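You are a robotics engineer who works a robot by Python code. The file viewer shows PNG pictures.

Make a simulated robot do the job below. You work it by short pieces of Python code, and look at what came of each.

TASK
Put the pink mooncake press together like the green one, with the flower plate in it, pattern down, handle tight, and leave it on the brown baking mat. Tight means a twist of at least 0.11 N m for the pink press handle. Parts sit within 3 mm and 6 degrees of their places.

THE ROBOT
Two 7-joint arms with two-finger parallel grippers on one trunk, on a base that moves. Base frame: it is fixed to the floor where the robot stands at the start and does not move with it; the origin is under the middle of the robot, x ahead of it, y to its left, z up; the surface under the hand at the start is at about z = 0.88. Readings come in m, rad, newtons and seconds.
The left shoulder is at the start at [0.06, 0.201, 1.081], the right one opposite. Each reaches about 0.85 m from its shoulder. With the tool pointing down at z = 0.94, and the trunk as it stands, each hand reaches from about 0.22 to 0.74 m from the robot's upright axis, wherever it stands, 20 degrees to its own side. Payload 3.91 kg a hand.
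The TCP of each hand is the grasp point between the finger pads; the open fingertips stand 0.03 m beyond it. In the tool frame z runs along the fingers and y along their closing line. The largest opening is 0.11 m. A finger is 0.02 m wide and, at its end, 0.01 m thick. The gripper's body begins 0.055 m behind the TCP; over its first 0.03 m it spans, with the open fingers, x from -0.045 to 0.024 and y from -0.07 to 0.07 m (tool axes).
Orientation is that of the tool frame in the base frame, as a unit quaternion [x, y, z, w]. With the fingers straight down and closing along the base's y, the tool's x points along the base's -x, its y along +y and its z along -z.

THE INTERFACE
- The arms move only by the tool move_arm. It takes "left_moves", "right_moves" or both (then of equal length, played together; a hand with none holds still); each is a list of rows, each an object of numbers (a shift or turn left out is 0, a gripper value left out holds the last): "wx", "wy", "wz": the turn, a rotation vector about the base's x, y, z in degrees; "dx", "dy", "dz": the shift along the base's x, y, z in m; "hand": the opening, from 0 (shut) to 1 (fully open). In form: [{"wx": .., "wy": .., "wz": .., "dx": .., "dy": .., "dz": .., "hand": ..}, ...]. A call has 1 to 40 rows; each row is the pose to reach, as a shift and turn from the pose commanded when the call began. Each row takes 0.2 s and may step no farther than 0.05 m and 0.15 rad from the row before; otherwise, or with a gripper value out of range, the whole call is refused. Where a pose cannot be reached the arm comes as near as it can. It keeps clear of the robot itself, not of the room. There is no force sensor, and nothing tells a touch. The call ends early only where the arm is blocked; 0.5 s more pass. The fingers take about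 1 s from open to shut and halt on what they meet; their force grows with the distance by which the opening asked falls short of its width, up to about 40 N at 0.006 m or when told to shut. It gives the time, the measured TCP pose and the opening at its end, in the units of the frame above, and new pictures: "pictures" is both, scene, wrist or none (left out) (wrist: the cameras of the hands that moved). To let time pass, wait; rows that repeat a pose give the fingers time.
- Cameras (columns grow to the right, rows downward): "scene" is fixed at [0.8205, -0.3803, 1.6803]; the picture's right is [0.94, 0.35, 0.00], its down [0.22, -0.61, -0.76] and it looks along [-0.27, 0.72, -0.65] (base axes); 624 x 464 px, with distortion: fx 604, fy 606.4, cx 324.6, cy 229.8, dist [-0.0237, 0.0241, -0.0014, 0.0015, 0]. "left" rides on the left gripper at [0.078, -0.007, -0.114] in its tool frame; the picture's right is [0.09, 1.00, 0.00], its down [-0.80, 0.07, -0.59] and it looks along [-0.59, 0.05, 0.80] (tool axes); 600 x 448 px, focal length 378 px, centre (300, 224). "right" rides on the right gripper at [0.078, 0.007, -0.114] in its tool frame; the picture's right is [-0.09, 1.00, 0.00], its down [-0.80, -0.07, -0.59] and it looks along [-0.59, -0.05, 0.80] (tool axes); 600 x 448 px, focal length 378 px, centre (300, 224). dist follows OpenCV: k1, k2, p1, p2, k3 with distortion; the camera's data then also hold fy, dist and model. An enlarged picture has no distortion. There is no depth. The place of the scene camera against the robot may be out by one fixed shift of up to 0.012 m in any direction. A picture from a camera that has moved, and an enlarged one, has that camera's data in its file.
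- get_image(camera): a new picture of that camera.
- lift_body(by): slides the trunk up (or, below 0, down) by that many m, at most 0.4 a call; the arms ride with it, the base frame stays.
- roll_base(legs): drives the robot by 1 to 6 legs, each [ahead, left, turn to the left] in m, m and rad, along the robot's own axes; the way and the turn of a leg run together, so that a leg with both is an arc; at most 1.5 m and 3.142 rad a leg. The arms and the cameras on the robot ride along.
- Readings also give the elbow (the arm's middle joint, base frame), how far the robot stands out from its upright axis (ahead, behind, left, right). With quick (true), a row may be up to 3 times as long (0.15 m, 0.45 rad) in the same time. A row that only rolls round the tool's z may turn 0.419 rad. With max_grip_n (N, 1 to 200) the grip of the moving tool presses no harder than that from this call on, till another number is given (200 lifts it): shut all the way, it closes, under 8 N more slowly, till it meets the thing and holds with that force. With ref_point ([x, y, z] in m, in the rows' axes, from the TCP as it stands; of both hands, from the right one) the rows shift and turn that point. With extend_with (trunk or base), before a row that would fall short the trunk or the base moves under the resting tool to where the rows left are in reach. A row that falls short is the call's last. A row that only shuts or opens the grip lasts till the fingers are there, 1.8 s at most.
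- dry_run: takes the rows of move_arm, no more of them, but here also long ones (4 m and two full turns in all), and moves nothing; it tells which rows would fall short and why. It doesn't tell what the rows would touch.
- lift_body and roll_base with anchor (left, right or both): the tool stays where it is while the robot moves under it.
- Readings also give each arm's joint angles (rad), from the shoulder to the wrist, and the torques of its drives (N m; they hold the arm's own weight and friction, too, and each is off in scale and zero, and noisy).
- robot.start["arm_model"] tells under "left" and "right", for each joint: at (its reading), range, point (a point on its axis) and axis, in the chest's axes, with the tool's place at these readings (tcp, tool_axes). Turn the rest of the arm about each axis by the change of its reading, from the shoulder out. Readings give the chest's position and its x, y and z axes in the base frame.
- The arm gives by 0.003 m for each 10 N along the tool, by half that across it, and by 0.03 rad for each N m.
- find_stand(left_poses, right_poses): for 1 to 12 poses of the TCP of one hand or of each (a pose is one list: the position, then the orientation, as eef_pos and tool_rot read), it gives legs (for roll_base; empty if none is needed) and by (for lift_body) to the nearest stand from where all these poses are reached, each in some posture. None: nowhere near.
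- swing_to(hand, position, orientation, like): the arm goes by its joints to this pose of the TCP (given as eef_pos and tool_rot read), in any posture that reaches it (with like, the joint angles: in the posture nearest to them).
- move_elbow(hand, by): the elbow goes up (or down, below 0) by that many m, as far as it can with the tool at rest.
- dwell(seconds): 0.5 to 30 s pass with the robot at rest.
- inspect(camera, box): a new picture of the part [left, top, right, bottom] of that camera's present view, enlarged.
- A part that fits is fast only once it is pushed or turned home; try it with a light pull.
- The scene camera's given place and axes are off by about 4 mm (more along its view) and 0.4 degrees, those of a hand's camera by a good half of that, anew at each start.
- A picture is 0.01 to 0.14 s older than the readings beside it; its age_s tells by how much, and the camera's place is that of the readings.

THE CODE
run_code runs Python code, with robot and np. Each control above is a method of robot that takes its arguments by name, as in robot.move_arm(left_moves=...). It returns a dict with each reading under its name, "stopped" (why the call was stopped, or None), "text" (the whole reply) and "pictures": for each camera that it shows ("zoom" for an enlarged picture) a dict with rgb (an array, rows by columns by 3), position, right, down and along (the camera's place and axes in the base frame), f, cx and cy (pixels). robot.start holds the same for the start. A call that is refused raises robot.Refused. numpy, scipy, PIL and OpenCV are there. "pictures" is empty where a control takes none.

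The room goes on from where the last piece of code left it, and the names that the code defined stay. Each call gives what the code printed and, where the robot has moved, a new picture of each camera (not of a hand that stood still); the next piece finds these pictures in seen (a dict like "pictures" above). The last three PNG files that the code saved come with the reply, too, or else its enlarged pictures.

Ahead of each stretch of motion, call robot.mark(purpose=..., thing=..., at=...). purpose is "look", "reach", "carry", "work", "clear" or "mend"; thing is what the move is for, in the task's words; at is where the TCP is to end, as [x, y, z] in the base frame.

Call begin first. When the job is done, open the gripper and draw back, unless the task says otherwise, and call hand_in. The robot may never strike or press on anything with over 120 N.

Request:
begin()

```text
The code runs in /workdir/runs/start0.
time_s: 0.0
left_eef_pos: [0.3194, 0.3619, 1.2179]
left_tool_rot: [0.0, 1.0, 0.001, -0.001]
left_width: 0.1099
left_joint angles: [0.284, -0.145, 0.133, 1.581, -0.328, 1.644, -0.187]
left_joint torques: [-1.45, -5.29, 2.53, -6.46, 0.03, 0.08, -0.08]
left_elbow: [0.0135, 0.3017, 1.4001]
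right_eef_pos: [0.3764, 0.0027, 1.2222]
right_tool_rot: [0.0, 1.0, 0.001, 0.0]
right_width: 0.1101
right_joint angles: [-1.077, 0.44, -0.447, 1.332, -0.093, 1.623, 0.653]
right_joint torques: [-3.42, -7.54, 0.67, -6.9, 0.04, 0.0, 0.17]
right_elbow: [0.1262, -0.1859, 1.4101]
trunk travel left (down, up): [-0.525, 0.065]
robot x, y, heading: [0.0005, 0.0002, -0.001]
stands out: [0.429, 0.287, 0.432, 0.295]
chest position: [0.0004, 0.0011, 1.0803]
chest axes: [[1.0, 0.0, -0.0011], [0.0, 1.0, -0.0008], [0.0011, 0.0008, 1.0]]
at 0 s; pictures: scene, right, left
```

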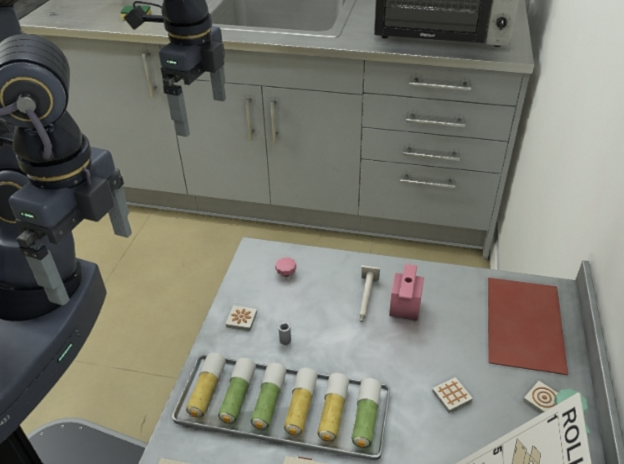

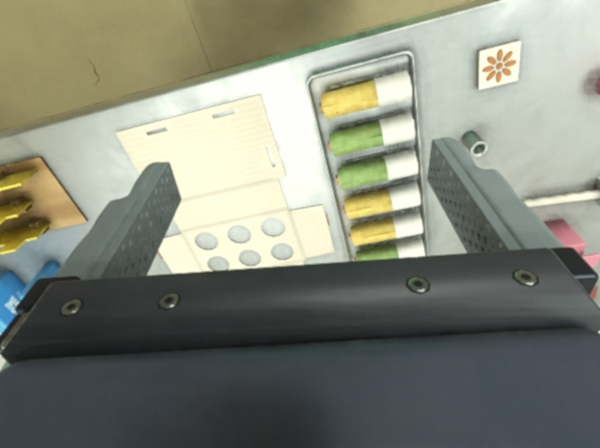

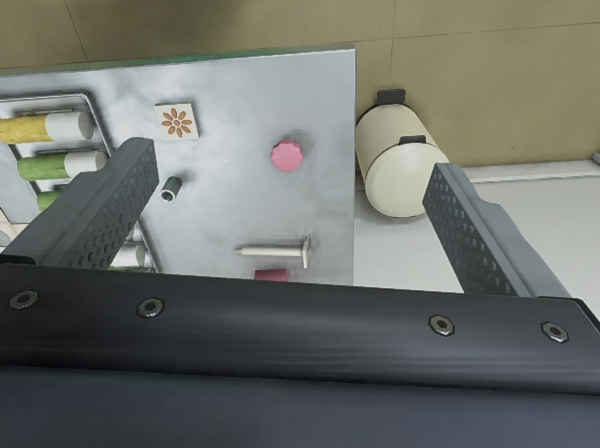

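```python
import json
from PIL import Image
print(robot.start.keys())
print(robot.start['text'] if 'text' in robot.start else '')
print(robot.start['arm_model'])
for k,v in robot.start['pictures'].items():
    print(k,{a:b for a,b in v.items() if a!='rgb'})
def save(p,name): Image.fromarray(p['rgb']).save(name)
r=robot.inspect(camera='scene',box=[340,240,460,330]); save(r['pictures']['zoom'],'a.png'); print({a:b for a,b in r['pictures']['zoom'].items() if a!='rgb'}, r['pictures']['zoom']['rgb'].shape)
r=robot.inspect(camera='scene',box=[210,245,350,350]); save(r['pictures']['zoom'],'b.png')
r=robot.inspect(camera='scene',box=[420,320,624,464]); save(r['pictures']['zoom'],'c.png')
```

```text
dict_keys(['stopped', 'text', 'time_s', 'left_eef_pos', 'left_tool_rot', 'left_width', 'left_joint angles', 'left_joint torques', 'left_elbow', 'right_eef_pos', 'right_tool_rot', 'right_width', 'right_joint angles', 'right_joint torques', 'right_elbow', 'trunk travel left (down, up)', 'robot x, y, heading', 'stands out', 'chest position', 'chest axes', 'pictures', 'arm_model'])
time_s: 0.0
left_eef_pos: [0.3194, 0.3619, 1.2179]
left_tool_rot: [0.0, 1.0, 0.001, -0.001]
left_width: 0.1099
left_joint angles: [0.284, -0.145, 0.133, 1.581, -0.328, 1.644, -0.187]
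left_joint torques: [-1.45, -5.29, 2.53, -6.46, 0.03, 0.08, -0.08]
left_elbow: [0.0135, 0.3017, 1.4001]
right_eef_pos: [0.3764, 0.0027, 1.2222]
right_tool_rot: [0.0, 1.0, 0.001, 0.0]
right_width: 0.1101
right_joint angles: [-1.077, 0.44, -0.447, 1.332, -0.093, 1.623, 0.653]
right_joint torques: [-3.42, -7.54, 0.67, -6.9, 0.04, 0.0, 0.17]
right_elbow: [0.1262, -0.1859, 1.4101]
trunk travel left (down, up): [-0.525, 0.065]
robot x, y, heading: [0.0005, 0.0002, -0.001]
stands out: [0.429, 0.287, 0.432, 0.295]
chest position: [0.0004, 0.0011, 1.0803]
chest axes: [[1.0, 0.0, -0.0011], [0.0, 1.0, -0.0008], [0.0011, 0.0008, 1.0]]
{'left': {'at': [0.28397, -0.14451, 0.13247, 1.58057, -0.3276, 1.64497, -0.18658], 'range': [[-2.25147, 2.25147], [-1.46608, 2.05949], [-2.56563, 2.56563], [0.03491, 2.6529], [-2.86234, 2.86234], [-2.00713, 2.00713], [-3.00197, 3.00197]], 'point': [[0.059, 0.1455, -0.1508], [0.0589, 0.2005, 0.0004], [0.0447, 0.231, 0.0961], [0.0118, 0.3022, 0.3194], [0.1096, 0.3206, 0.3269], [0.3175, 0.3598, 0.3428], [0.3176, 0.3599, 0.2728]], 'axis': [[-0.001, 0.3421, 0.9397], [-0.2798, 0.902, -0.3287], [0.1393, -0.3007, -0.9435], [-0.1519, 0.935, -0.3204], [-0.9799, -0.1849, -0.0753], [-0.1855, 0.9826, 0.0006], [-0.0011, -0.0008, 1.0]], 'slides': [False, False, False, False, False, False, False], 'tcp': [0.3177, 0.36, 0.1378], 'tool_axes': [[-1.0, 0.0, -0.0011], [0.0, 1.0, 0.0008], [0.0011, 0.0008, -1.0]]}, 'right': {'at': [-1.07652, 0.43912, -0.44663, 1.33238, -0.09268, 1.62263, 0.65188], 'range': [[-2.25147, 2.25147], [-1.46608, 2.05949], [-2.56563, 2.56563], [0.03491, 2.6529], [-2.86234, 2.86234], [-2.00713, 2.00713], [-3.00197, 3.00197]], 'point': [[0.059, -0.147, -0.151], [0.0589, -0.2023, 0.0001], [0.0792, -0.1982, 0.0994], [0.1267, -0.1886, 0.331], [0.2059, -0.1281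, 0.3363], [0.3742, 0.0006, 0.3477], [0.3743, 0.0007, 0.2777]], 'axis': [[0.001, 0.3437, -0.9391], [-0.8805, 0.4455, 0.1621], [0.2007, 0.0405, 0.9788], [-0.6086, 0.7881, 0.0922], [0.7934, 0.6064, 0.0536], [-0.6073, 0.7945, -0.0002], [0.0015, 0.0009, -1.0]], 'slides': [False, False, False, False, False, False, False], 'tcp': [0.3745, 0.0008, 0.1427], 'tool_axes': [[-1.0, -0.0007, -0.0015], [-0.0007, 1.0, 0.0009], [0.0015, 0.0009, -1.0]]}}
scene {'position': array([ 0.8205, -0.3803,  1.6803]), 'right': array([0.9374, 0.3481, 0.    ]), 'down': array([ 0.2248, -0.6054, -0.7635]), 'along': array([-0.2658,  0.7157, -0.6458]), 'f': 604.0, 'cx': 324.6, 'cy': 229.8, 'fy': 606.4, 'dist': array([-0.0237,  0.0241, -0.0014,  0.0015,  0.    ]), 'model': 'radial', 'age_s': 0.025}
right {'position': array([0.3005, 0.0102, 1.3373]), 'right': array([ 8.760e-02,  9.962e-01, -2.000e-04]), 'down': array([ 0.8008, -0.0702,  0.5947]), 'along': array([ 0.5925, -0.0523, -0.8038]), 'f': 377.8, 'cx': 300.0, 'cy': 224.0, 'age_s': 0.022}
left {'position': array([0.2427, 0.3551, 1.3321]), 'right': array([-8.89e-02,  9.96e-01, -7.00e-04]), 'down': array([0.801 , 0.0719, 0.5944]), 'along': array([ 0.5921,  0.0523, -0.8042]), 'f': 377.8, 'cx': 300.0, 'cy': 224.0, 'age_s': 0.02}
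{'position': array([ 0.8205, -0.3803,  1.6803]), 'right': array([0.9374, 0.3481, 0.    ]), 'down': array([ 0.2248, -0.6054, -0.7635]), 'along': array([-0.2658,  0.7157, -0.6458]), 'f': 3080.3, 'cx': -73.1, 'cy': -51.8, 'age_s': 0.025} (458, 624, 3)
at 0 s; pictures: a.png, b.png, c.png
```

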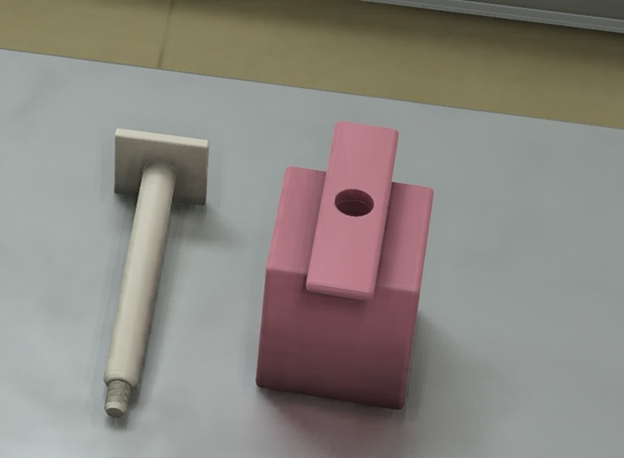

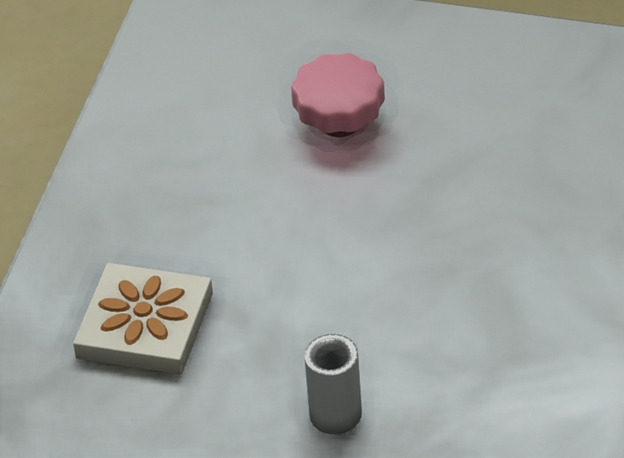

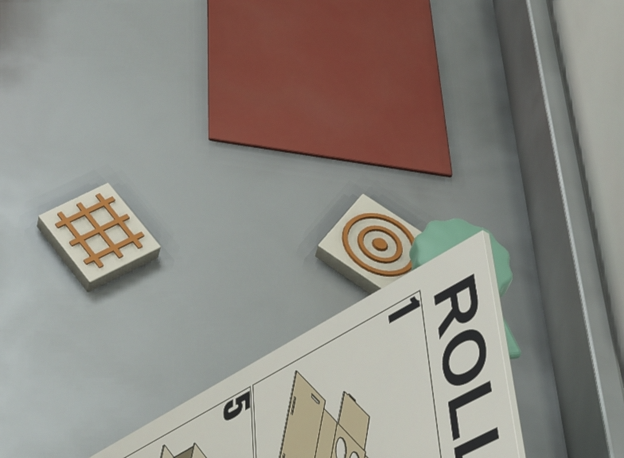

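```python
import cv2
from scipy.spatial.transform import Rotation as R
def ray(p,u,v):
    x=(u-p['cx'])/p['f']; y=(v-p['cy'])/p.get('fy',p['f'])
    if 'dist' in p:
        K=np.array([[p['f'],0,p['cx']],[0,p['fy'],p['cy']],[0,0,1]])
        x,y=cv2.undistortPoints(np.array([[[u,v]]],float),K,np.array(p['dist']))[0,0]
    d=np.array(p['along'])+x*np.array(p['right'])+y*np.array(p['down'])
    return np.array(p['position']),d/np.linalg.norm(d)
def atz(p,u,v,z):
    o,d=ray(p,u,v); return o+d*(z-o[2])/d[2]
def proj(p,X):
    X=np.asarray(X,float)-p['position']
    x,y,z=X@p['right'],X@p['down'],X@p['along']
    x=x/z;y=y/z
    if 'dist' in p:
        k1,k2,p1,p2,k3=p['dist'];r2=x*x+y*y;c=1+k1*r2+k2*r2*r2
        x,y=x*c+2*p1*x*y+p2*(r2+2*x*x),y*c+p1*(r2+2*y*y)+2*p2*x*y
    return np.stack([p['f']*x+p['cx'],p.get('fy',p['f'])*y+p['cy']],-1)
def tri(*obs):
    A=np.zeros((3,3));b=np.zeros(3);rs=[]
    for p,u,v in obs:
        o,d=ray(p,u,v);M=np.eye(3)-np.outer(d,d);A+=M;b+=M@o;rs.append((o,M))
    X=np.linalg.solve(A,b)
    return X,[float(np.linalg.norm(M@(X-o))) for o,M in rs]
Z={}
def zoom(cam,box,name,sc=1):
    r=robot.inspect(camera=cam,box=list(box)); p=r['pictures']['zoom']; Z[name]=p
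    Image.fromarray(p['rgb']).save(name+'.png'); return p
np.set_printoptions(precision=4,suppress=True)
zoom('left',[220,225,330,300],'l1')
zoom('left',[140,90,330,220],'l2')
zoom('right',[440,30,600,280],'r1')
S=robot.start['pictures']['scene']
for n,(u,v) in dict(flower=(240,319),knob=(286,272),spring=(285,342),body=(404,312),plate=(370,278),tip=(362,319),mat1=(488,278),mat2=(557,286),mat3=(568,374),mat4=(488,362),grid=(452,395),ring=(543,396),corner=(243,238)).items(): print(n,atz(S,u,v,0.88))
```

```text
flower [0.4361 0.2292 0.88  ]
knob [0.4654 0.3654 0.88  ]
spring [0.5301 0.2099 0.88  ]
body [0.7009 0.3451 0.88  ]
plate [0.6195 0.4055 0.88  ]
tip [0.6362 0.3038 0.88  ]
mat1 [0.8272 0.4823 0.88  ]
mat2 [0.9504 0.5055 0.88  ]
mat3 [0.9816 0.3074 0.88  ]
mat4 [0.8573 0.2869 0.88  ]
grid [0.8146 0.2039 0.88  ]
ring [0.9476 0.251  0.88  ]
corner [0.3454 0.4252 0.88  ]
at 0 s; pictures: l1.png, l2.png, r1.png
```

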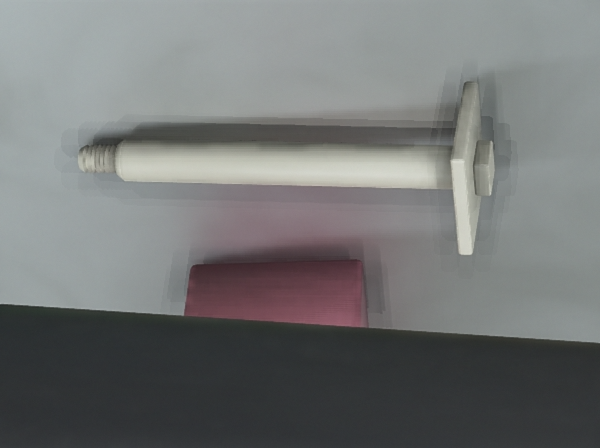

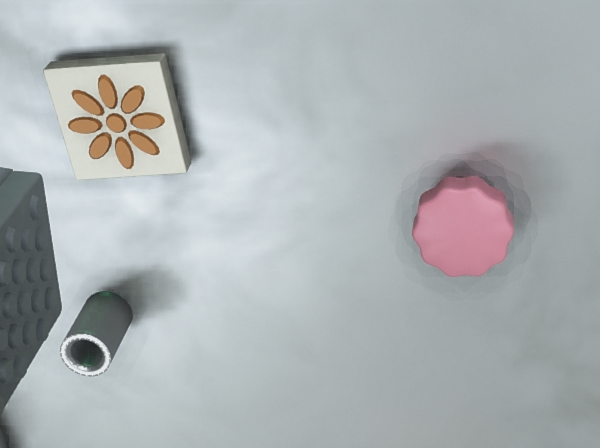

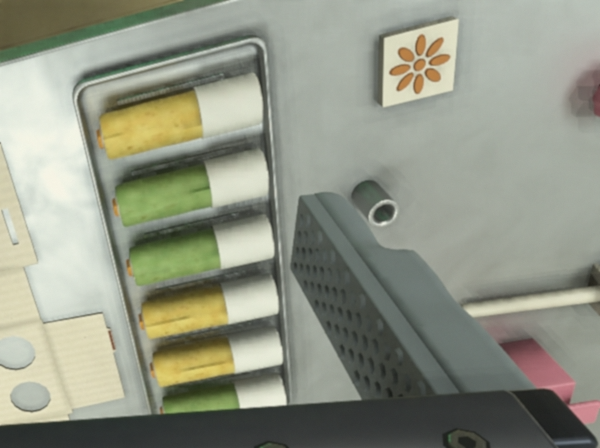

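```python
zoom('scene',[260,310,312,352],'s_spring')
zoom('scene',[530,365,624,440],'s_green')
zoom('scene',[262,250,312,288],'s_knob')
```

```text
at 0 s; pictures: s_spring.png, s_green.png, s_knob.png
```

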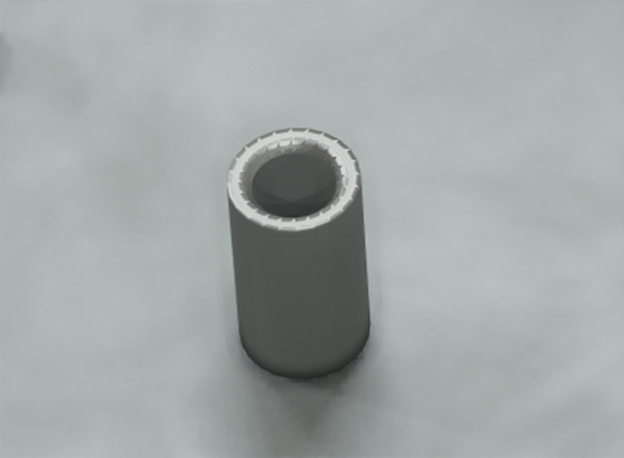

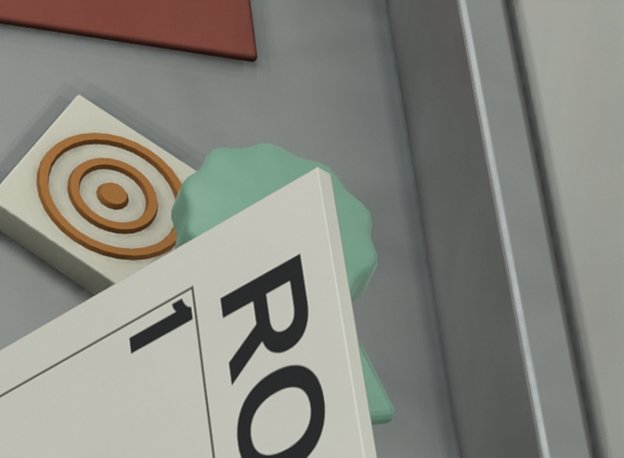

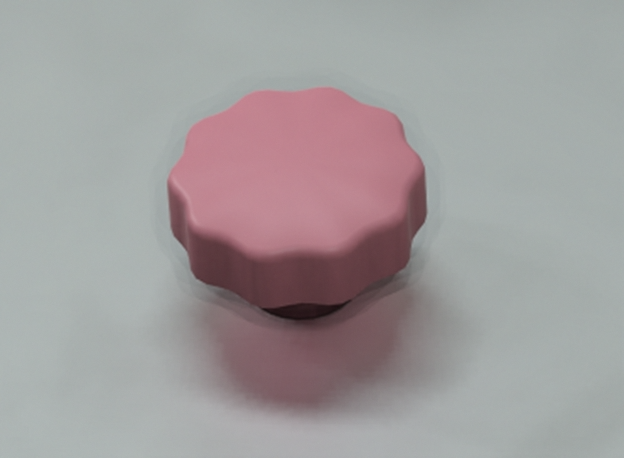

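```python
zoom('left',[140,165,204,213],'l_spring')
zoom('left',[270,225,334,273],'l_head')
zoom('left',[145,97,209,145],'l_flower')
```

```text
at 0 s; pictures: l_spring.png, l_head.png, l_flower.png
```

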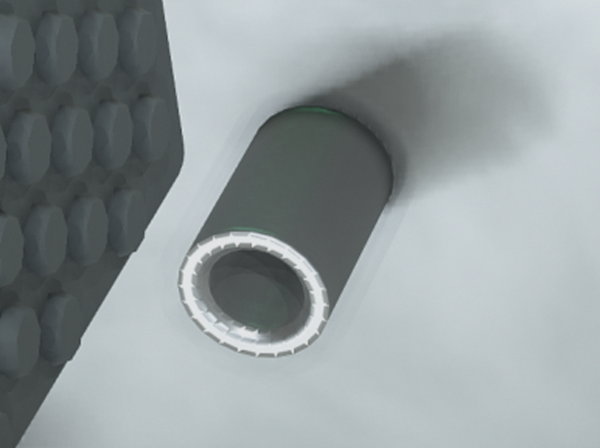

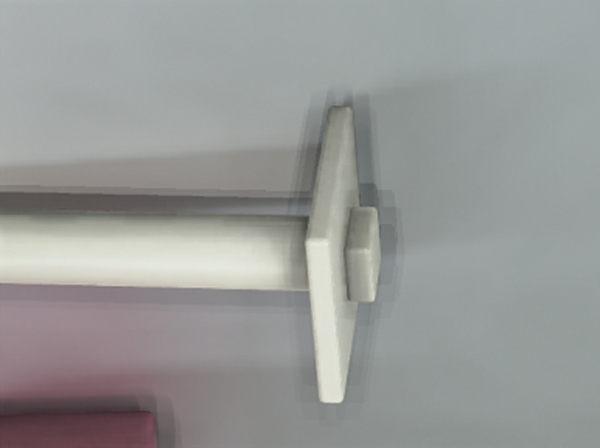

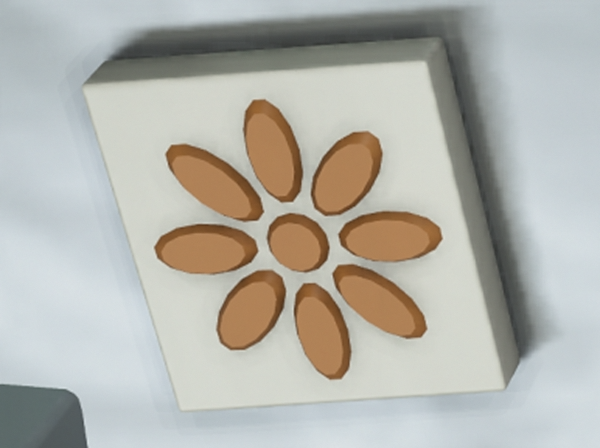

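```python
zoom('scene',[214,295,272,338],'s_flower')
zoom('scene',[372,258,456,324],'s_body')
zoom('scene',[330,258,418,326],'s_plunger')
```

```text
at 0 s; pictures: s_flower.png, s_body.png, s_plunger.png
```

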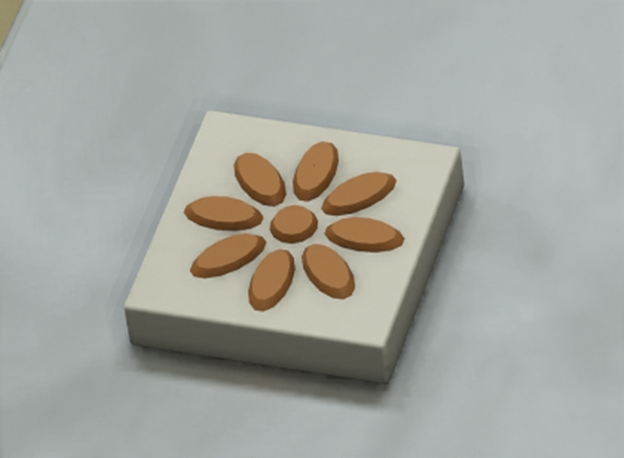

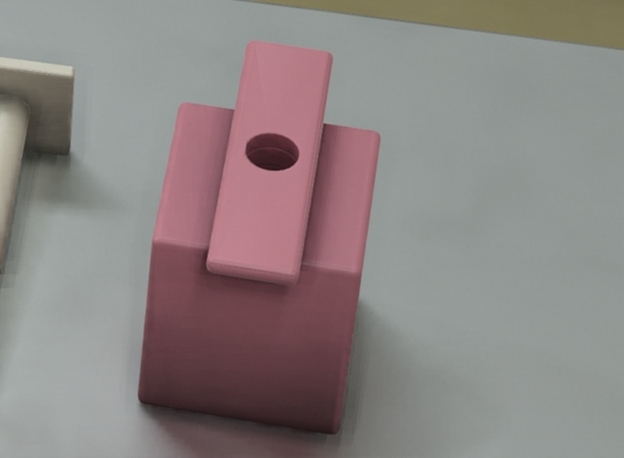

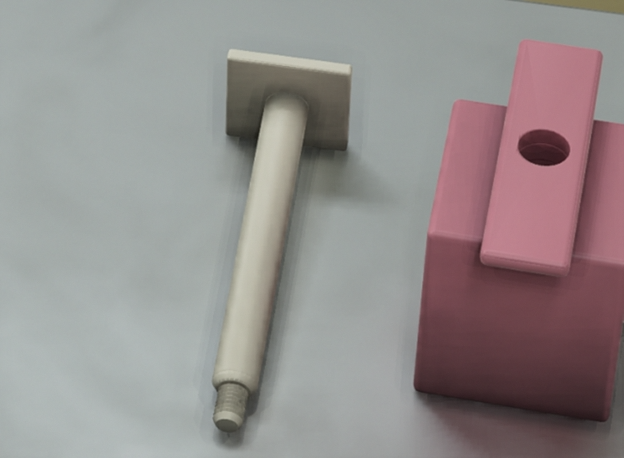

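```python
zoom('right',[462,35,538,92],'r_flower')
zoom('left',[255,130,319,178],'l_knob')
zoom('right',[500,170,600,275],'r_body')
```

```text
at 0 s; pictures: r_flower.png, l_knob.png, r_body.png
```

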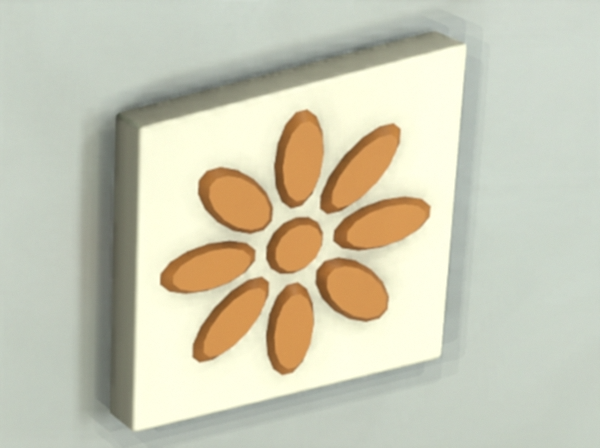

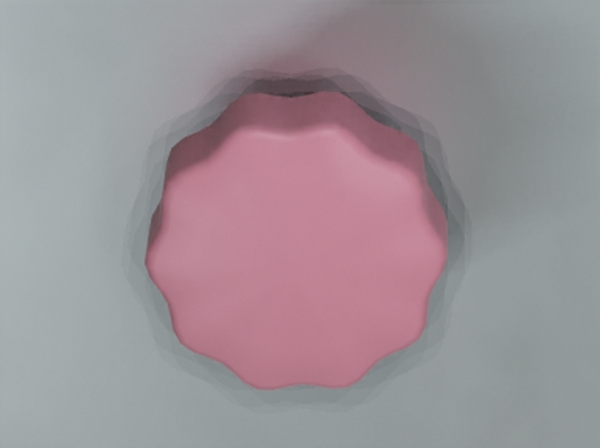

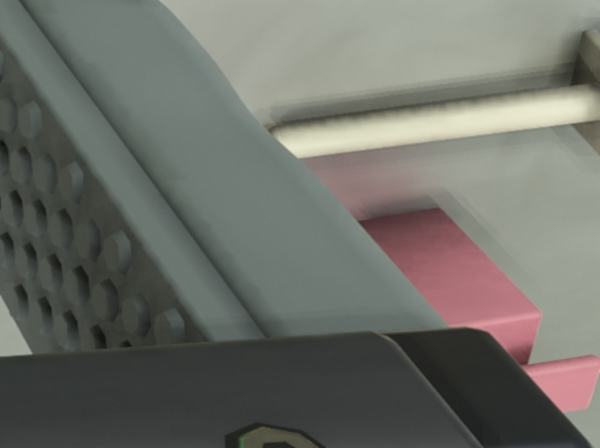

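```python
# flower top corners: near-right(-x,-y), near-left(-x,+y), far-left(+x,+y), far-right(+x,-y)
L=[(84,85),(428,60),(505,388),(181,410)]
Rr=[(139,126),(466,43),(441,357),(133,431)]
Sx=[(125,308),(208,110),(461,148),(385,347)]
for a,b,c in zip(L,Rr,Sx):
    print('LR',tri((Z['l_flower'],*a),(Z['r_flower'],*b)),'LS',tri((Z['l_flower'],*a),(Z['s_flower'],*c)),'all',tri((Z['l_flower'],*a),(Z['r_flower'],*b),(Z['s_flower'],*c)))
print('bottom', tri((Z['l_flower'],106,62),(Z['r_flower'],117,113),(Z['s_flower'],131,343)),tri((Z['l_flower'],106,62),(Z['r_flower'],117,113)))
print('bottom', tri((Z['l_flower'],441,38),(Z['r_flower'],433,32)))
print('spring top',tri((Z['l_spring'],254,295),(Z['s_spring'],294,179),(Z['r1'],382,211)),tri((Z['l_spring'],254,295),(Z['r1'],382,211)))
print('knob top',tri((Z['l_knob'],297,260),(Z['s_knob'],297,171)))
print('tip',tri((Z['l1'],79,158),(Z['s_plunger'],228,425)))
print('head top near',tri((Z['l_head'],308,240),(Z['s_plunger'],228,57)))
print('head top far',tri((Z['l_head'],319,401),(Z['s_plunger'],350,71)))
print('head bot near',tri((Z['l_head'],331,106),(Z['s_plunger'],227,134)))
print('body near bottom -y',tri((Z['l1'],191,265),(Z['s_body'],139,400)))
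print('body near bottom +y',tri((Z['l1'],362,260),(Z['r_body'],440,208)))
print('body near top +y',tri((Z['s_body'],181,103),(Z['r_body'],541,314)))
```

```text
LR (array([0.4105, 0.1973, 0.8926]), [0.0005190707678080332, 0.0005190707678079345]) LS (array([0.4168, 0.1997, 0.8884]), [0.006551905109167014, 0.006551905109166931]) all (array([0.4152, 0.2   , 0.8873]), [0.005686419492052647, 0.002792125925795364, 0.007653897521650823])
LR (array([0.4039, 0.2404, 0.8915]), [0.0005468859046448864, 0.0005468859046449755]) LS (array([0.4098, 0.2433, 0.8878]), [0.006349651409482303, 0.006349651409482254]) all (array([0.4083, 0.2436, 0.8867]), [0.005487867713530822, 0.0026545154890828316, 0.007418746116164193])
LR (array([0.4466, 0.2472, 0.8925]), [0.00019277605638284853, 0.0001927760563829572]) LS (array([0.4535, 0.2498, 0.888 ]), [0.006082855353449177, 0.0060828553534491665]) all (array([0.4518, 0.2504, 0.8869]), [0.005367121425389251, 0.00298519363253133, 0.0071498913722896325])
LR (array([0.4532, 0.2043, 0.8934]), [0.00019582946446309321, 0.0001958294644630187]) LS (array([0.4603, 0.2064, 0.8888]), [0.006266445235472312, 0.00626644523547234]) all (array([0.4586, 0.207 , 0.8876]), [0.005532246707330784, 0.0030446658723226614, 0.007360970771051958])
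bottom (array([0.4153, 0.2002, 0.8787]), [0.005700824897554937, 0.0027190461904868083, 0.007614499782651118]) (array([0.4106, 0.1974, 0.8841]), [0.0005811906969494652, 0.0005811906969494398])
bottom (array([0.4041, 0.24  , 0.8827]), [0.0005489670971042863, 0.000548967097104264])
spring top (array([0.523 , 0.2098, 0.9129]), [0.004713615437361508, 0.007290974122754457, 0.004953100127369967]) (array([0.5168, 0.2069, 0.9182]), [0.0018225120049766863, 0.0018225120049768758])
knob top (array([0.4632, 0.3607, 0.9002]), [0.0050186357245777585, 0.005018635724577666])
tip (array([0.6359, 0.2901, 0.8852]), [0.0043761480112100145, 0.004376148011210018])
head top near (array([0.6029, 0.3932, 0.9122]), [0.0033140323594266215, 0.003314032359426766])
head top far (array([0.6359, 0.3981, 0.9135]), [0.0033529495884757265, 0.003352949588475696])
head bot near (array([0.6025, 0.3973, 0.8788]), [0.003555909083043393, 0.003555909083043616])
body near bottom -y (array([0.6772, 0.322 , 0.882 ]), [0.0036669095585709533, 0.0036669095585708353])
body near bottom +y (array([0.6624, 0.37  , 0.8833]), [0.002335331983696314, 0.0023353319836964515])
body near top +y (array([0.6705, 0.3807, 0.9306]), [0.0021882210058714394, 0.0021882210058716623])
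at 0 s; pictures: none, as the robot has not moved
```

```python
zoom('scene',[100,0,280,145],'s_lh')
zoom('scene',[0,120,180,320],'s_rh')
zoom('scene',[0,240,260,464],'s_base')
```

```text
at 0 s; pictures: s_lh.png, s_rh.png, s_base.png
```

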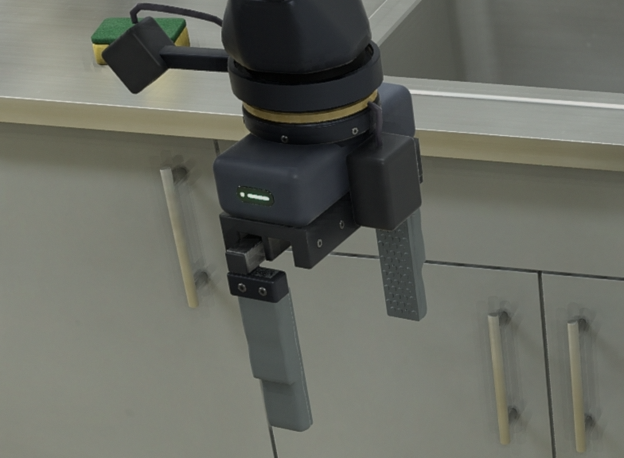

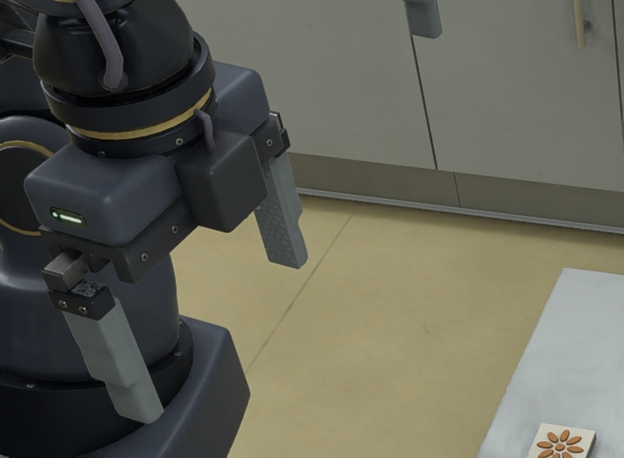

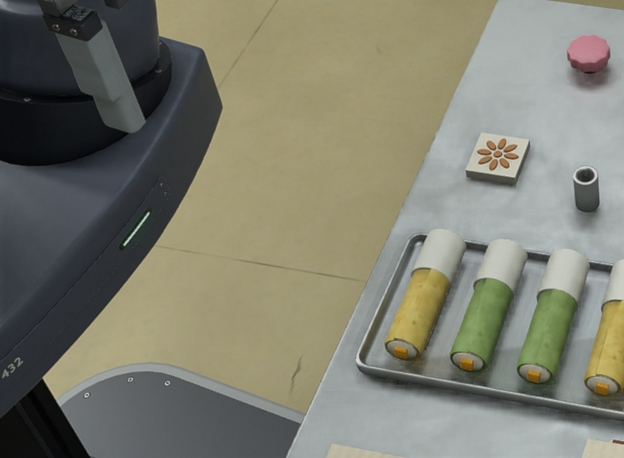

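```python
def T_of(r,h): 
    return np.array(r[h+'_eef_pos']),R.from_quat(r[h+'_tool_rot']).as_matrix()
st=robot.start
from PIL import ImageDraw
def draw(p,pts,name,col=(255,0,0),lines=None):
    im=Image.fromarray(p['rgb']).copy();d=ImageDraw.Draw(im)
    for X in pts:
        u,v=proj(p,X); d.ellipse([u-2,v-2,u+2,v+2],outline=col)
    for a,b in (lines or []):
        d.line([*proj(p,a),*proj(p,b)],fill=(0,255,0))
    if name: im.save(name)
    return im
def tips(h,r):
    t,M=T_of(r,h);w=r[h+'_width']/2
    return [t+M@np.array([x,s*y,0.03]) for s in(-1,1) for x in(-.01,.01) for y in (w,w+.01)]
def sheet(ims,name,cols=2):
    w=max(i.size[0] for i in ims);h=max(i.size[1] for i in ims);rows=(len(ims)+cols-1)//cols
    o=Image.new('RGB',(w*cols,h*rows))
    for k,i in enumerate(ims): o.paste(i,((k%cols)*w,(k//cols)*h))
    o.save(name)
a=[zoom('left',[100,120,200,195],'lf1'),zoom('left',[400,145,500,220],'lf2'),zoom('right',[120,145,220,220],'rf1'),zoom('right',[400,120,500,195],'rf2')]
b=[zoom('scene',[160,110,210,147],'sf1'),zoom('scene',[195,75,245,112],'sf2'),zoom('scene',[30,275,80,312],'sf3'),zoom('scene',[97,208,147,245],'sf4')]
zoom('scene',[110,0,170,45],'s_cam')
sheet([draw(p,tips(h,st),None) for p,h in zip(a,['left','left','right','right'])],'A.png')
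sheet([draw(p,tips(h,st),None) for p,h in zip(b,['left','left','right','right'])],'B.png')
```

```text
at 0 s; pictures: s_cam.png, A.png, B.png
```

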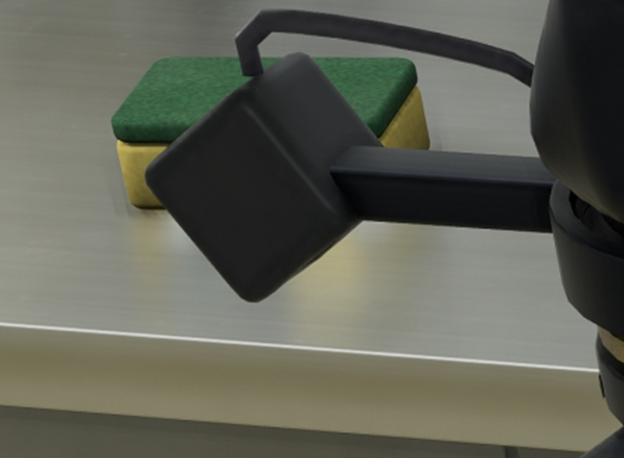

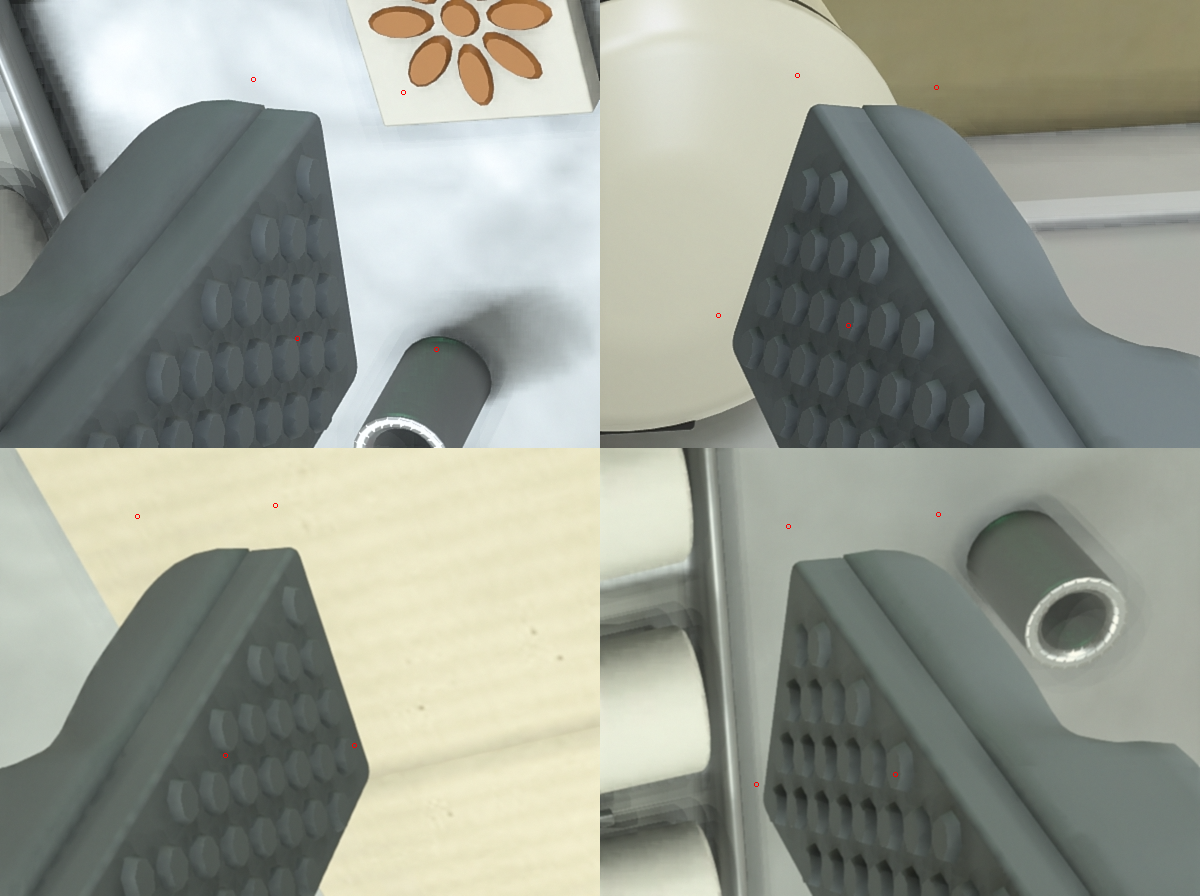

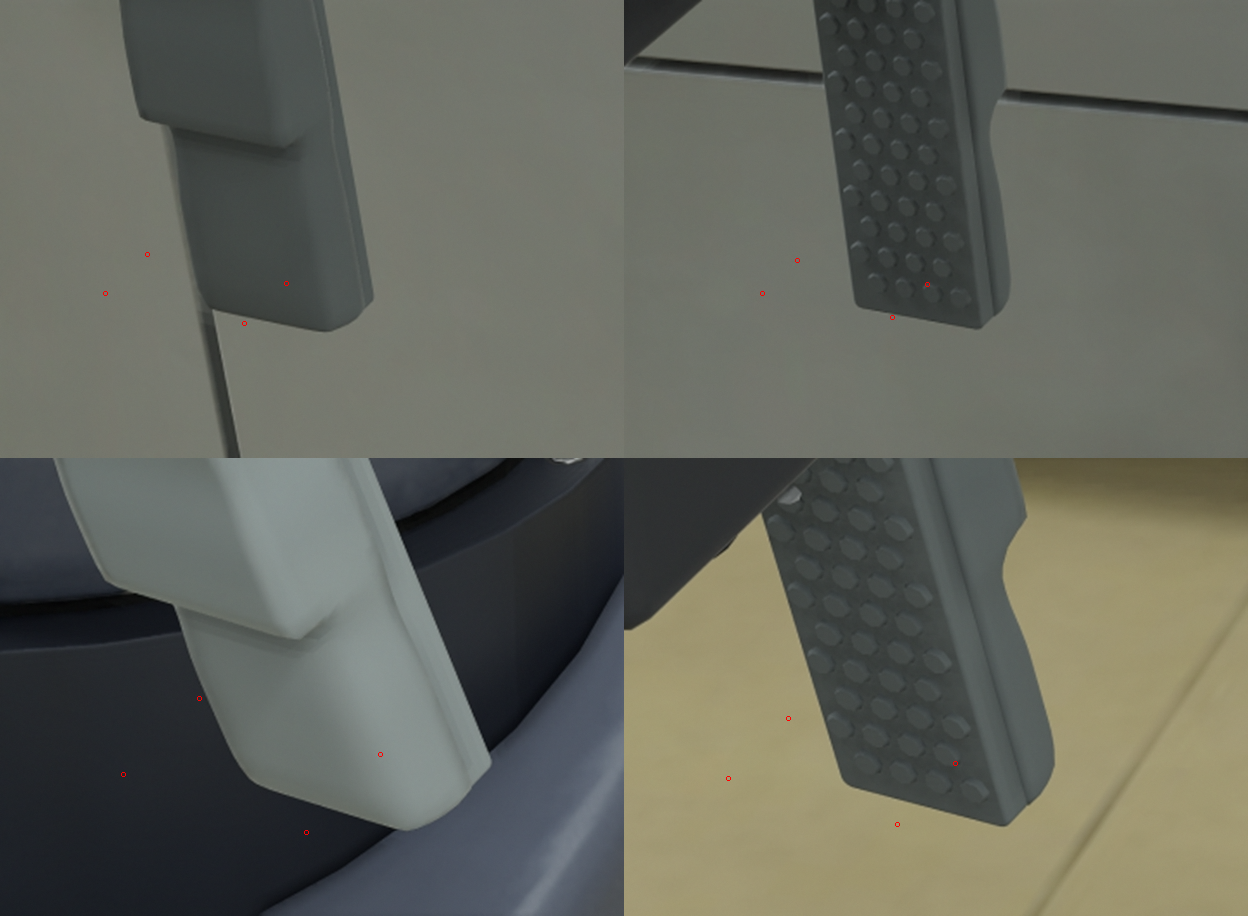

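```python
from scipy.optimize import least_squares
CAL={'scene':np.zeros(6),'left':np.zeros(6),'right':np.zeros(6)}
def camof(n): return {'s':'scene','l':'left','r':'right'}[n[0]]
def corr(p,c):
    M=np.stack([p['right'],p['down'],p['along']],1)
    U,_,Vt=np.linalg.svd(M);M=U@Vt
    q=dict(p);q['position']=p['position']+M@c[:3];M2=M@R.from_rotvec(c[3:6]).as_matrix()
    q['right'],q['down'],q['along']=M2.T;return q
def C(n): return corr(Z[n],CAL[camof(n)])
FO=[('lf1','left',1,-1,(321,113)),('lf1','left',-1,-1,(358,370)),('lf2','left',1,1,(214,103)),('lf2','left',-1,1,(132,345)),
('rf1','right',1,-1,(297,99)),('rf1','right',-1,-1,(370,325)),('rf2','right',1,1,(193,114)),('rf2','right',-1,1,(163,352)),
('sf2','left',1,1,(232,306)),('sf2','left',-1,1,(356,330)),('sf4','right',1,1,(220,327)),('sf4','right',-1,1,(381,369)),('sf1','left',-1,-1,(374,299)),('sf3','right',-1,-1,(492,305))]
FO=[(n,T_of(st,h),st[h+'_width'],sx,sy,uv) for n,h,sx,sy,uv in FO]
PO={}
for k,(a,b,c) in enumerate(zip(L,Rr,Sx)): PO['fl%d'%k]=[('l_flower',a),('r_flower',b),('s_flower',c)]
PO['flc']=[('l_flower',(296,246)),('r_flower',(298,248)),('s_flower',(293,221))]
PO['flb0']=[('l_flower',(106,62)),('r_flower',(117,113)),('s_flower',(131,343))]
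PO['flb1']=[('l_flower',(441,38)),('r_flower',(433,32))]
PO['spr']=[('l_spring',(254,295)),('s_spring',(294,179)),('rf2',(476,173))]
PO['knob']=[('l_knob',(297,260)),('s_knob',(297,171))]
PO['tip']=[('l1',(79,158)),('s_plunger',(228,425))]
PO['htn']=[('l_head',(308,240)),('s_plunger',(228,57))]
PO['htf']=[('l_head',(319,401)),('s_plunger',(350,71))]
PO['hbn']=[('l_head',(331,106)),('s_plunger',(227,134))]
PO['bb0']=[('l1',(191,265)),('s_body',(139,400))]
PO['bb1']=[('l1',(362,260)),('r_body',(440,208))]
PO['bt1']=[('s_body',(181,103)),('r_body',(541,314))]
ONTABLE=['flb0','flb1','hbn','bb0','bb1']
def bundle(verbose=True):
    global FG,PT,ZT
    names=list(PO)
    X0=[tri(*[(C(n),*uv) for n,uv in PO[k]])[0] for k in names]
    x0=np.concatenate([CAL['scene'],CAL['left'],CAL['right'],[0.0093,0.0,0.03,0.88],np.ravel(X0)])
    def res(x,det=False):
        cal=dict(scene=x[:6],left=x[6:12],right=x[12:18]);hx,dy,tz,zt=x[18:22];P=x[22:].reshape(-1,3);out=[];lab=[]
        cache={}
        def cam(n):
            if n not in cache: cache[n]=corr(Z[n],cal[camof(n)])
            return cache[n]
        def ob(n,X,uv,s):
            p=cam(n);dep=(X-p['position'])@p['along'];e=(proj(p,X)-uv)/p['f']*dep
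            sig=np.hypot(s,1.5/p['f']*dep);out.extend(e/sig);lab.append((n,np.round(e*1000,2)))
        for n,(t,M),w,sx,sy,uv in FO: ob(n,t+M@np.array([sx*hx,sy*(w/2+dy),tz]),np.array(uv),0.00015 if n[0]!='s' else 0.0005)
        for k,X in zip(names,P):
            for n,uv in PO[k]: ob(n,X,np.array(uv),0.0004); lab[-1]=(k,)+lab[-1]
            if k in ONTABLE: out.append((X[2]-zt-0.0004)/0.0007)
        out.extend(x[:3]/0.008);out.extend(x[3:6]/0.007)
        for o in(6,12): out.extend(x[o:o+3]/0.003);out.extend(x[o+3:o+6]/0.004)
        out.extend([(hx-0.0095)/0.001,dy/0.0007,(tz-0.03)/0.0007,(zt-0.88)/0.005])
        return lab if det else np.array(out)
    s=least_squares(res,x0,x_scale=0.001,loss='soft_l1');x=s.x
    CAL['scene'],CAL['left'],CAL['right']=x[:6].copy(),x[6:12].copy(),x[12:18].copy();FG=x[18:21];ZT=x[21]
    PT=dict(zip(names,x[22:].reshape(-1,3)))
    print('cost',s.cost,CAL,FG,ZT)
    if verbose:
        for l in res(x,True): print(l)
    for k in PT: print(k,PT[k])
bundle()
```

```text
cost 9.797965656840228 {'scene': array([-0.0053,  0.0019, -0.0002,  0.003 , -0.0065,  0.0023]), 'left': array([ 0.0021, -0.0023,  0.0071,  0.0023,  0.    , -0.0008]), 'right': array([-0.0012, -0.0012, -0.0037,  0.0021,  0.001 ,  0.0063])} [0.0096 0.0008 0.0299] 0.8808511456832867
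('lf1', array([-0.02, -0.05]))
('lf1', array([0.09, 0.03]))
('lf2', array([-0.08,  0.1 ]))
('lf2', array([ 0.03, -0.08]))
('rf1', array([-0.04,  0.  ]))
('rf1', array([ 0.03, -0.12]))
('rf2', array([-0.02, -0.04]))
('rf2', array([0.01, 0.2 ]))
('sf2', array([-0.2 , -0.07]))
('sf2', array([-0.06, -0.17]))
('sf4', array([ 0.1 , -0.15]))
('sf4', array([ 0.2 , -0.03]))
('sf1', array([-0.16,  0.05]))
('sf3', array([-0.17,  0.18]))
('fl0', 'l_flower', array([-0.07, -0.17]))
('fl0', 'r_flower', array([0.06, 0.1 ]))
('fl0', 's_flower', array([0.1, 0. ]))
('fl1', 'l_flower', array([-0.12, -0.02]))
('fl1', 'r_flower', array([ 0.05, -0.1 ]))
('fl1', 's_flower', array([0.19, 0.01]))
('fl2', 'l_flower', array([0.06, 0.17]))
('fl2', 'r_flower', array([-0.15, -0.17]))
('fl2', 's_flower', array([-0.01, -0.09]))
('fl3', 'l_flower', array([0.02, 0.04]))
('fl3', 'r_flower', array([-0.01, -0.03]))
('fl3', 's_flower', array([-0.02,  0.  ]))
('flc', 'l_flower', array([-0.06, -0.03]))
('flc', 'r_flower', array([-0.11, -0.11]))
('flc', 's_flower', array([ 0.2 , -0.14]))
('flb0', 'l_flower', array([-0.15, -0.11]))
('flb0', 'r_flower', array([0.04, 0.08]))
('flb0', 's_flower', array([ 0.11, -0.13]))
('flb1', 'l_flower', array([-0.1 ,  0.04]))
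('flb1', 'r_flower', array([ 0.1 , -0.01]))
('spr', 'l_spring', array([-0.01, -0.29]))
('spr', 's_spring', array([-0.02,  0.01]))
('spr', 'rf2', array([0.08, 0.41]))
('knob', 'l_knob', array([0.04, 0.06]))
('knob', 's_knob', array([-0.07,  0.04]))
('tip', 'l1', array([0.16, 0.21]))
('tip', 's_plunger', array([-0.2 ,  0.14]))
('htn', 'l_head', array([0., 0.]))
('htn', 's_plunger', array([-0.01,  0.01]))
('htf', 'l_head', array([0.16, 0.21]))
('htf', 's_plunger', array([-0.29,  0.29]))
('hbn', 'l_head', array([ 0.03, -0.02]))
('hbn', 's_plunger', array([0.02, 0.08]))
('bb0', 'l1', array([ 0.22, -0.18]))
('bb0', 's_body', array([0.05, 0.29]))
('bb1', 'l1', array([-0.1 ,  0.08]))
('bb1', 'r_body', array([ 0.1 , -0.05]))
('bt1', 's_body', array([ 0.04, -0.12]))
('bt1', 'r_body', array([-0.11, -0.07]))
fl0 [0.4095 0.2008 0.8894]
fl1 [0.4025 0.2439 0.8898]
fl2 [0.4455 0.2506 0.89  ]
fl3 [0.4525 0.2077 0.8896]
flc [0.4275 0.2256 0.8914]
flb0 [0.4095 0.2009 0.881 ]
flb1 [0.4027 0.2435 0.8811]
spr [0.5168 0.2108 0.9153]
knob [0.4545 0.3595 0.9042]
tip [0.6258 0.2912 0.8856]
htn [0.5923 0.3923 0.9144]
htf [0.625  0.3973 0.9151]
hbn [0.592  0.3962 0.8814]
bb0 [0.6668 0.3229 0.8819]
bb1 [0.6613 0.3724 0.8811]
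bt1 [0.6603 0.3707 0.9408]
at 0 s; pictures: none, as the robot has not moved
```

```python
ZT=0.881
def onplane(p,u,v,P0,n):
    o,d=ray(p,u,v);return o+d*((np.asarray(P0)-o)@n)/(d@n)
sb=C('s_body')
print('body top corners');bt=[atz(sb,*uv,0.9408) for uv in[(152,239),(180,102),(381,132),(362,272)]];print(np.array(bt),[np.linalg.norm(bt[i]-bt[i-1]) for i in range(4)],np.mean(bt,0))
print('body bottom',atz(sb,138,402,ZT),atz(sb,340,435,ZT))
for z in(0.945,0.946,0.947,0.948):
    br=[atz(sb,*uv,z) for uv in[(206,261),(247,41),(334,53),(298,277)]];print(z,np.mean(br,0),[round(np.linalg.norm(br[i]-br[i-1]),4) for i in range(4)],'hole',atz(sb,272,151,z),np.linalg.norm(atz(sb,245.5,149,z)-atz(sb,299,154,z)))
ss=C('s_spring');z=0.9153
print('spring OD',np.linalg.norm(atz(ss,227,180,z)-atz(ss,362,178,z)),'ID',np.linalg.norm(atz(ss,252,183,z)-atz(ss,337,183,z)),'bottom',(atz(ss,239,328,ZT+.001)+atz(ss,371,326,ZT+.001))/2)
lk=C('l_knob');print('knob D',np.linalg.norm(atz(lk,145,262,.9042)-atz(lk,448,256,.9042)))
sk=C('s_knob');print('knob D',np.linalg.norm(atz(sk,167,180,.9042)-atz(sk,427,166,.9042)))
kc=PT['knob']
# knob side height, stem radius
fr=atz(sk,315,253,.9042);print(fr, [ (h,proj(sk,fr-[0,0,h])) for h in(.009,.010,.011,.012)])
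print('stem front',np.linalg.norm((atz(sk,303,320,ZT)-kc)[:2]))
# plunger
l1=C('l1');lh=C('l_head')
hc=(PT['htf']+PT['hbn'])/2;print('head back centre',hc)
ax=PT['tip']-hc;Lr=np.linalg.norm(ax);ax/=Lr;print('axis',ax,Lr)
def onaxis(p,u,v):
    o,d=ray(p,u,v);A=np.stack([ax,-d],1);s=np.linalg.lstsq(A,o-hc,rcond=None)[0];return s[0],np.linalg.norm(hc+ax*s[0]-o-d*s[1])
for uv in[(118,141),(118,180),(300,144),(300,186),(100,144),(100,173),(79,158)]: print(uv,onaxis(l1,*uv))
e1=np.cross(ax,[0,0,1]);e1/=np.linalg.norm(e1);e2=np.cross(e1,ax);print(e1,e2)
for nm,uv,hh in[('head top near back',(307,239),.017),('head top near front',(329,239),.017),('head top far front',(343,402),.017),('boss top near back',(346,249),.006),('boss top near front',(370,249),.006),('boss top far front',(374,301),.006),('boss top far back',(349,301),.006)]:
    X=onplane(lh,*uv,hc+e2*hh,e2)-hc;print(nm,X@ax,X@e1)
for nm,uv in[('boss near bottom front',(378,208)),('boss near top front',(370,249))]:
    X=onplane(lh,*uv,hc-e1*.006*np.sign(e1[0]),e1)-hc;print(nm,X@ax,X@e2)
# green knob
sg=C('s_green');o,d1=ray(sg,171,215);o,d2=ray(sg,378,258);ang=np.arccos(d1@d2);dist=0.0376/ang;print('green knob',o+dist*(d1+d2)/2)
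# trunk
s_=C('s_base')
for z in(0.8,0.85,0.9,0.95):print(z,atz(s_,222,105,z),atz(s_,135,230,z),atz(s_,10,368,z))
for z in(0.1,0.2,0.3):print('base',z,atz(s_,150,363,z),atz(s_,305,415,z),atz(s_,60,400,z))
Sc=corr(S,CAL['scene'])
for n,(u,v) in dict(mat1=(488,278),mat2=(557,286),mat3=(568,374),mat4=(488,362),corner=(243,238),edge=(140,460),ledge=(575,280),tray1=(198,355),tray2=(388,385)).items(): print(n,atz(Sc,u,v,ZT))
```

```text
body top corners
[[0.6664 0.3222 0.9408]
 [0.66   0.3707 0.9408]
 [0.7099 0.3777 0.9408]
 [0.7168 0.3291 0.9408]] [np.float64(0.050887517378627026), np.float64(0.04891484921435114), np.float64(0.05039165539082104), np.float64(0.049059460004771016)] [0.6882 0.3499 0.9408]
body bottom [0.6664 0.3232 0.881 ] [0.7168 0.3301 0.881 ]
0.945 [0.6871 0.3562 0.945 ] [np.float64(0.0222), np.float64(0.0789), np.float64(0.0221), np.float64(0.0797)] hole [0.6868 0.3575 0.945 ] 0.013142271888920037
0.946 [0.6873 0.3552 0.946 ] [np.float64(0.0221), np.float64(0.0788), np.float64(0.022), np.float64(0.0796)] hole [0.687  0.3565 0.946 ] 0.013124367149272368
0.947 [0.6874 0.3542 0.947 ] [np.float64(0.0221), np.float64(0.0787), np.float64(0.022), np.float64(0.0795)] hole [0.6872 0.3555 0.947 ] 0.013106462409624806
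0.948 [0.6876 0.3532 0.948 ] [np.float64(0.0221), np.float64(0.0786), np.float64(0.022), np.float64(0.0794)] hole [0.6873 0.3545 0.948 ] 0.01308855766997716
spring OD 0.020457284596617498 ID 0.012884304553441929 bottom [0.5173 0.2098 0.882 ]
knob D 0.039790345572651535
knob D 0.04017677634507258
[0.4644 0.3437 0.9042] [(0.009, array([317.6858, 295.2976])), (0.01, array([317.9825, 299.9704])), (0.011, array([318.2788, 304.6378])), (0.012, array([318.5749, 309.2998]))]
stem front 0.009114734427040243
head back centre [0.6085 0.3967 0.8982]
axis [ 0.1607 -0.98   -0.1173] 0.10770297098860838
(118, 141) (np.float64(0.09679915829872317), np.float64(0.005173472256089779))
(118, 180) (np.float64(0.09641937440971309), np.float64(0.005651759211072139))
(300, 144) (np.float64(0.04512574737746174), np.float64(0.005404596937502875))
(300, 186) (np.float64(0.04480336188721284), np.float64(0.00610787802091698))
(100, 144) (np.float64(0.10195256832001771), np.float64(0.004232903948779238))
(100, 173) (np.float64(0.10166791000373235), np.float64(0.0038278172117610907))
(79, 158) (np.float64(0.10787779934452864), np.float64(0.00020887007353633484))
[-0.9868 -0.1618  0.    ] [ 0.019  -0.1158  0.9931]
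head top near back -0.00014608266744875676 0.017470826449404456
head top near front -0.0035263850503600377 0.017566970860264555
head top far front -0.003548055593064254 -0.016165871716690944
boss top near back -0.004268788009746386 0.006133330415560877
boss top near front -0.008051831646130206 0.006243117586566955
boss top far front -0.00805777675825206 -0.0045665771613597386
boss top far back -0.004071202914046359 -0.004694425155843139
boss near bottom front -0.008302957185070731 -0.004239879771821078
boss near top front -0.008009873484741695 0.005718584921268227
green knob [0.9404 0.1064 1.059 ]
0.8 [0.0959 0.2589 0.8   ] [0.1176 0.1012 0.8   ] [ 0.1151 -0.049   0.8   ]
0.85 [0.1368 0.2223 0.85  ] [0.1574 0.0736 0.85  ] [ 0.155 -0.068  0.85 ]
0.9 [0.1778 0.1858 0.9   ] [0.1971 0.046  0.9   ] [ 0.1948 -0.087   0.9   ]
0.95 [0.2188 0.1493 0.95  ] [0.2368 0.0185 0.95  ] [ 0.2347 -0.1061  0.95  ]
base 0.1 [-0.2566  0.2953  0.1   ] [0.0029 0.3031 0.1   ] [-0.3381  0.2014  0.1   ]
base 0.2 [-0.1887  0.2523  0.2   ] [0.0544 0.2596 0.2   ] [-0.265   0.1644  0.2   ]
base 0.3 [-0.1207  0.2093  0.3   ] [0.1059 0.2162 0.3   ] [-0.1919  0.1273  0.3   ]
mat1 [0.8143 0.478  0.881 ]
mat2 [0.9371 0.5006 0.881 ]
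mat3 [0.9688 0.3029 0.881 ]
mat4 [0.845  0.2828 0.881 ]
corner [0.3318 0.4225 0.881 ]
edge [ 0.4094 -0.0623  0.881 ]
ledge [0.9674 0.5283 0.881 ]
tray1 [0.3939 0.1308 0.881 ]
tray2 [0.7046 0.1835 0.881 ]
at 0 s; pictures: none, as the robot has not moved
```

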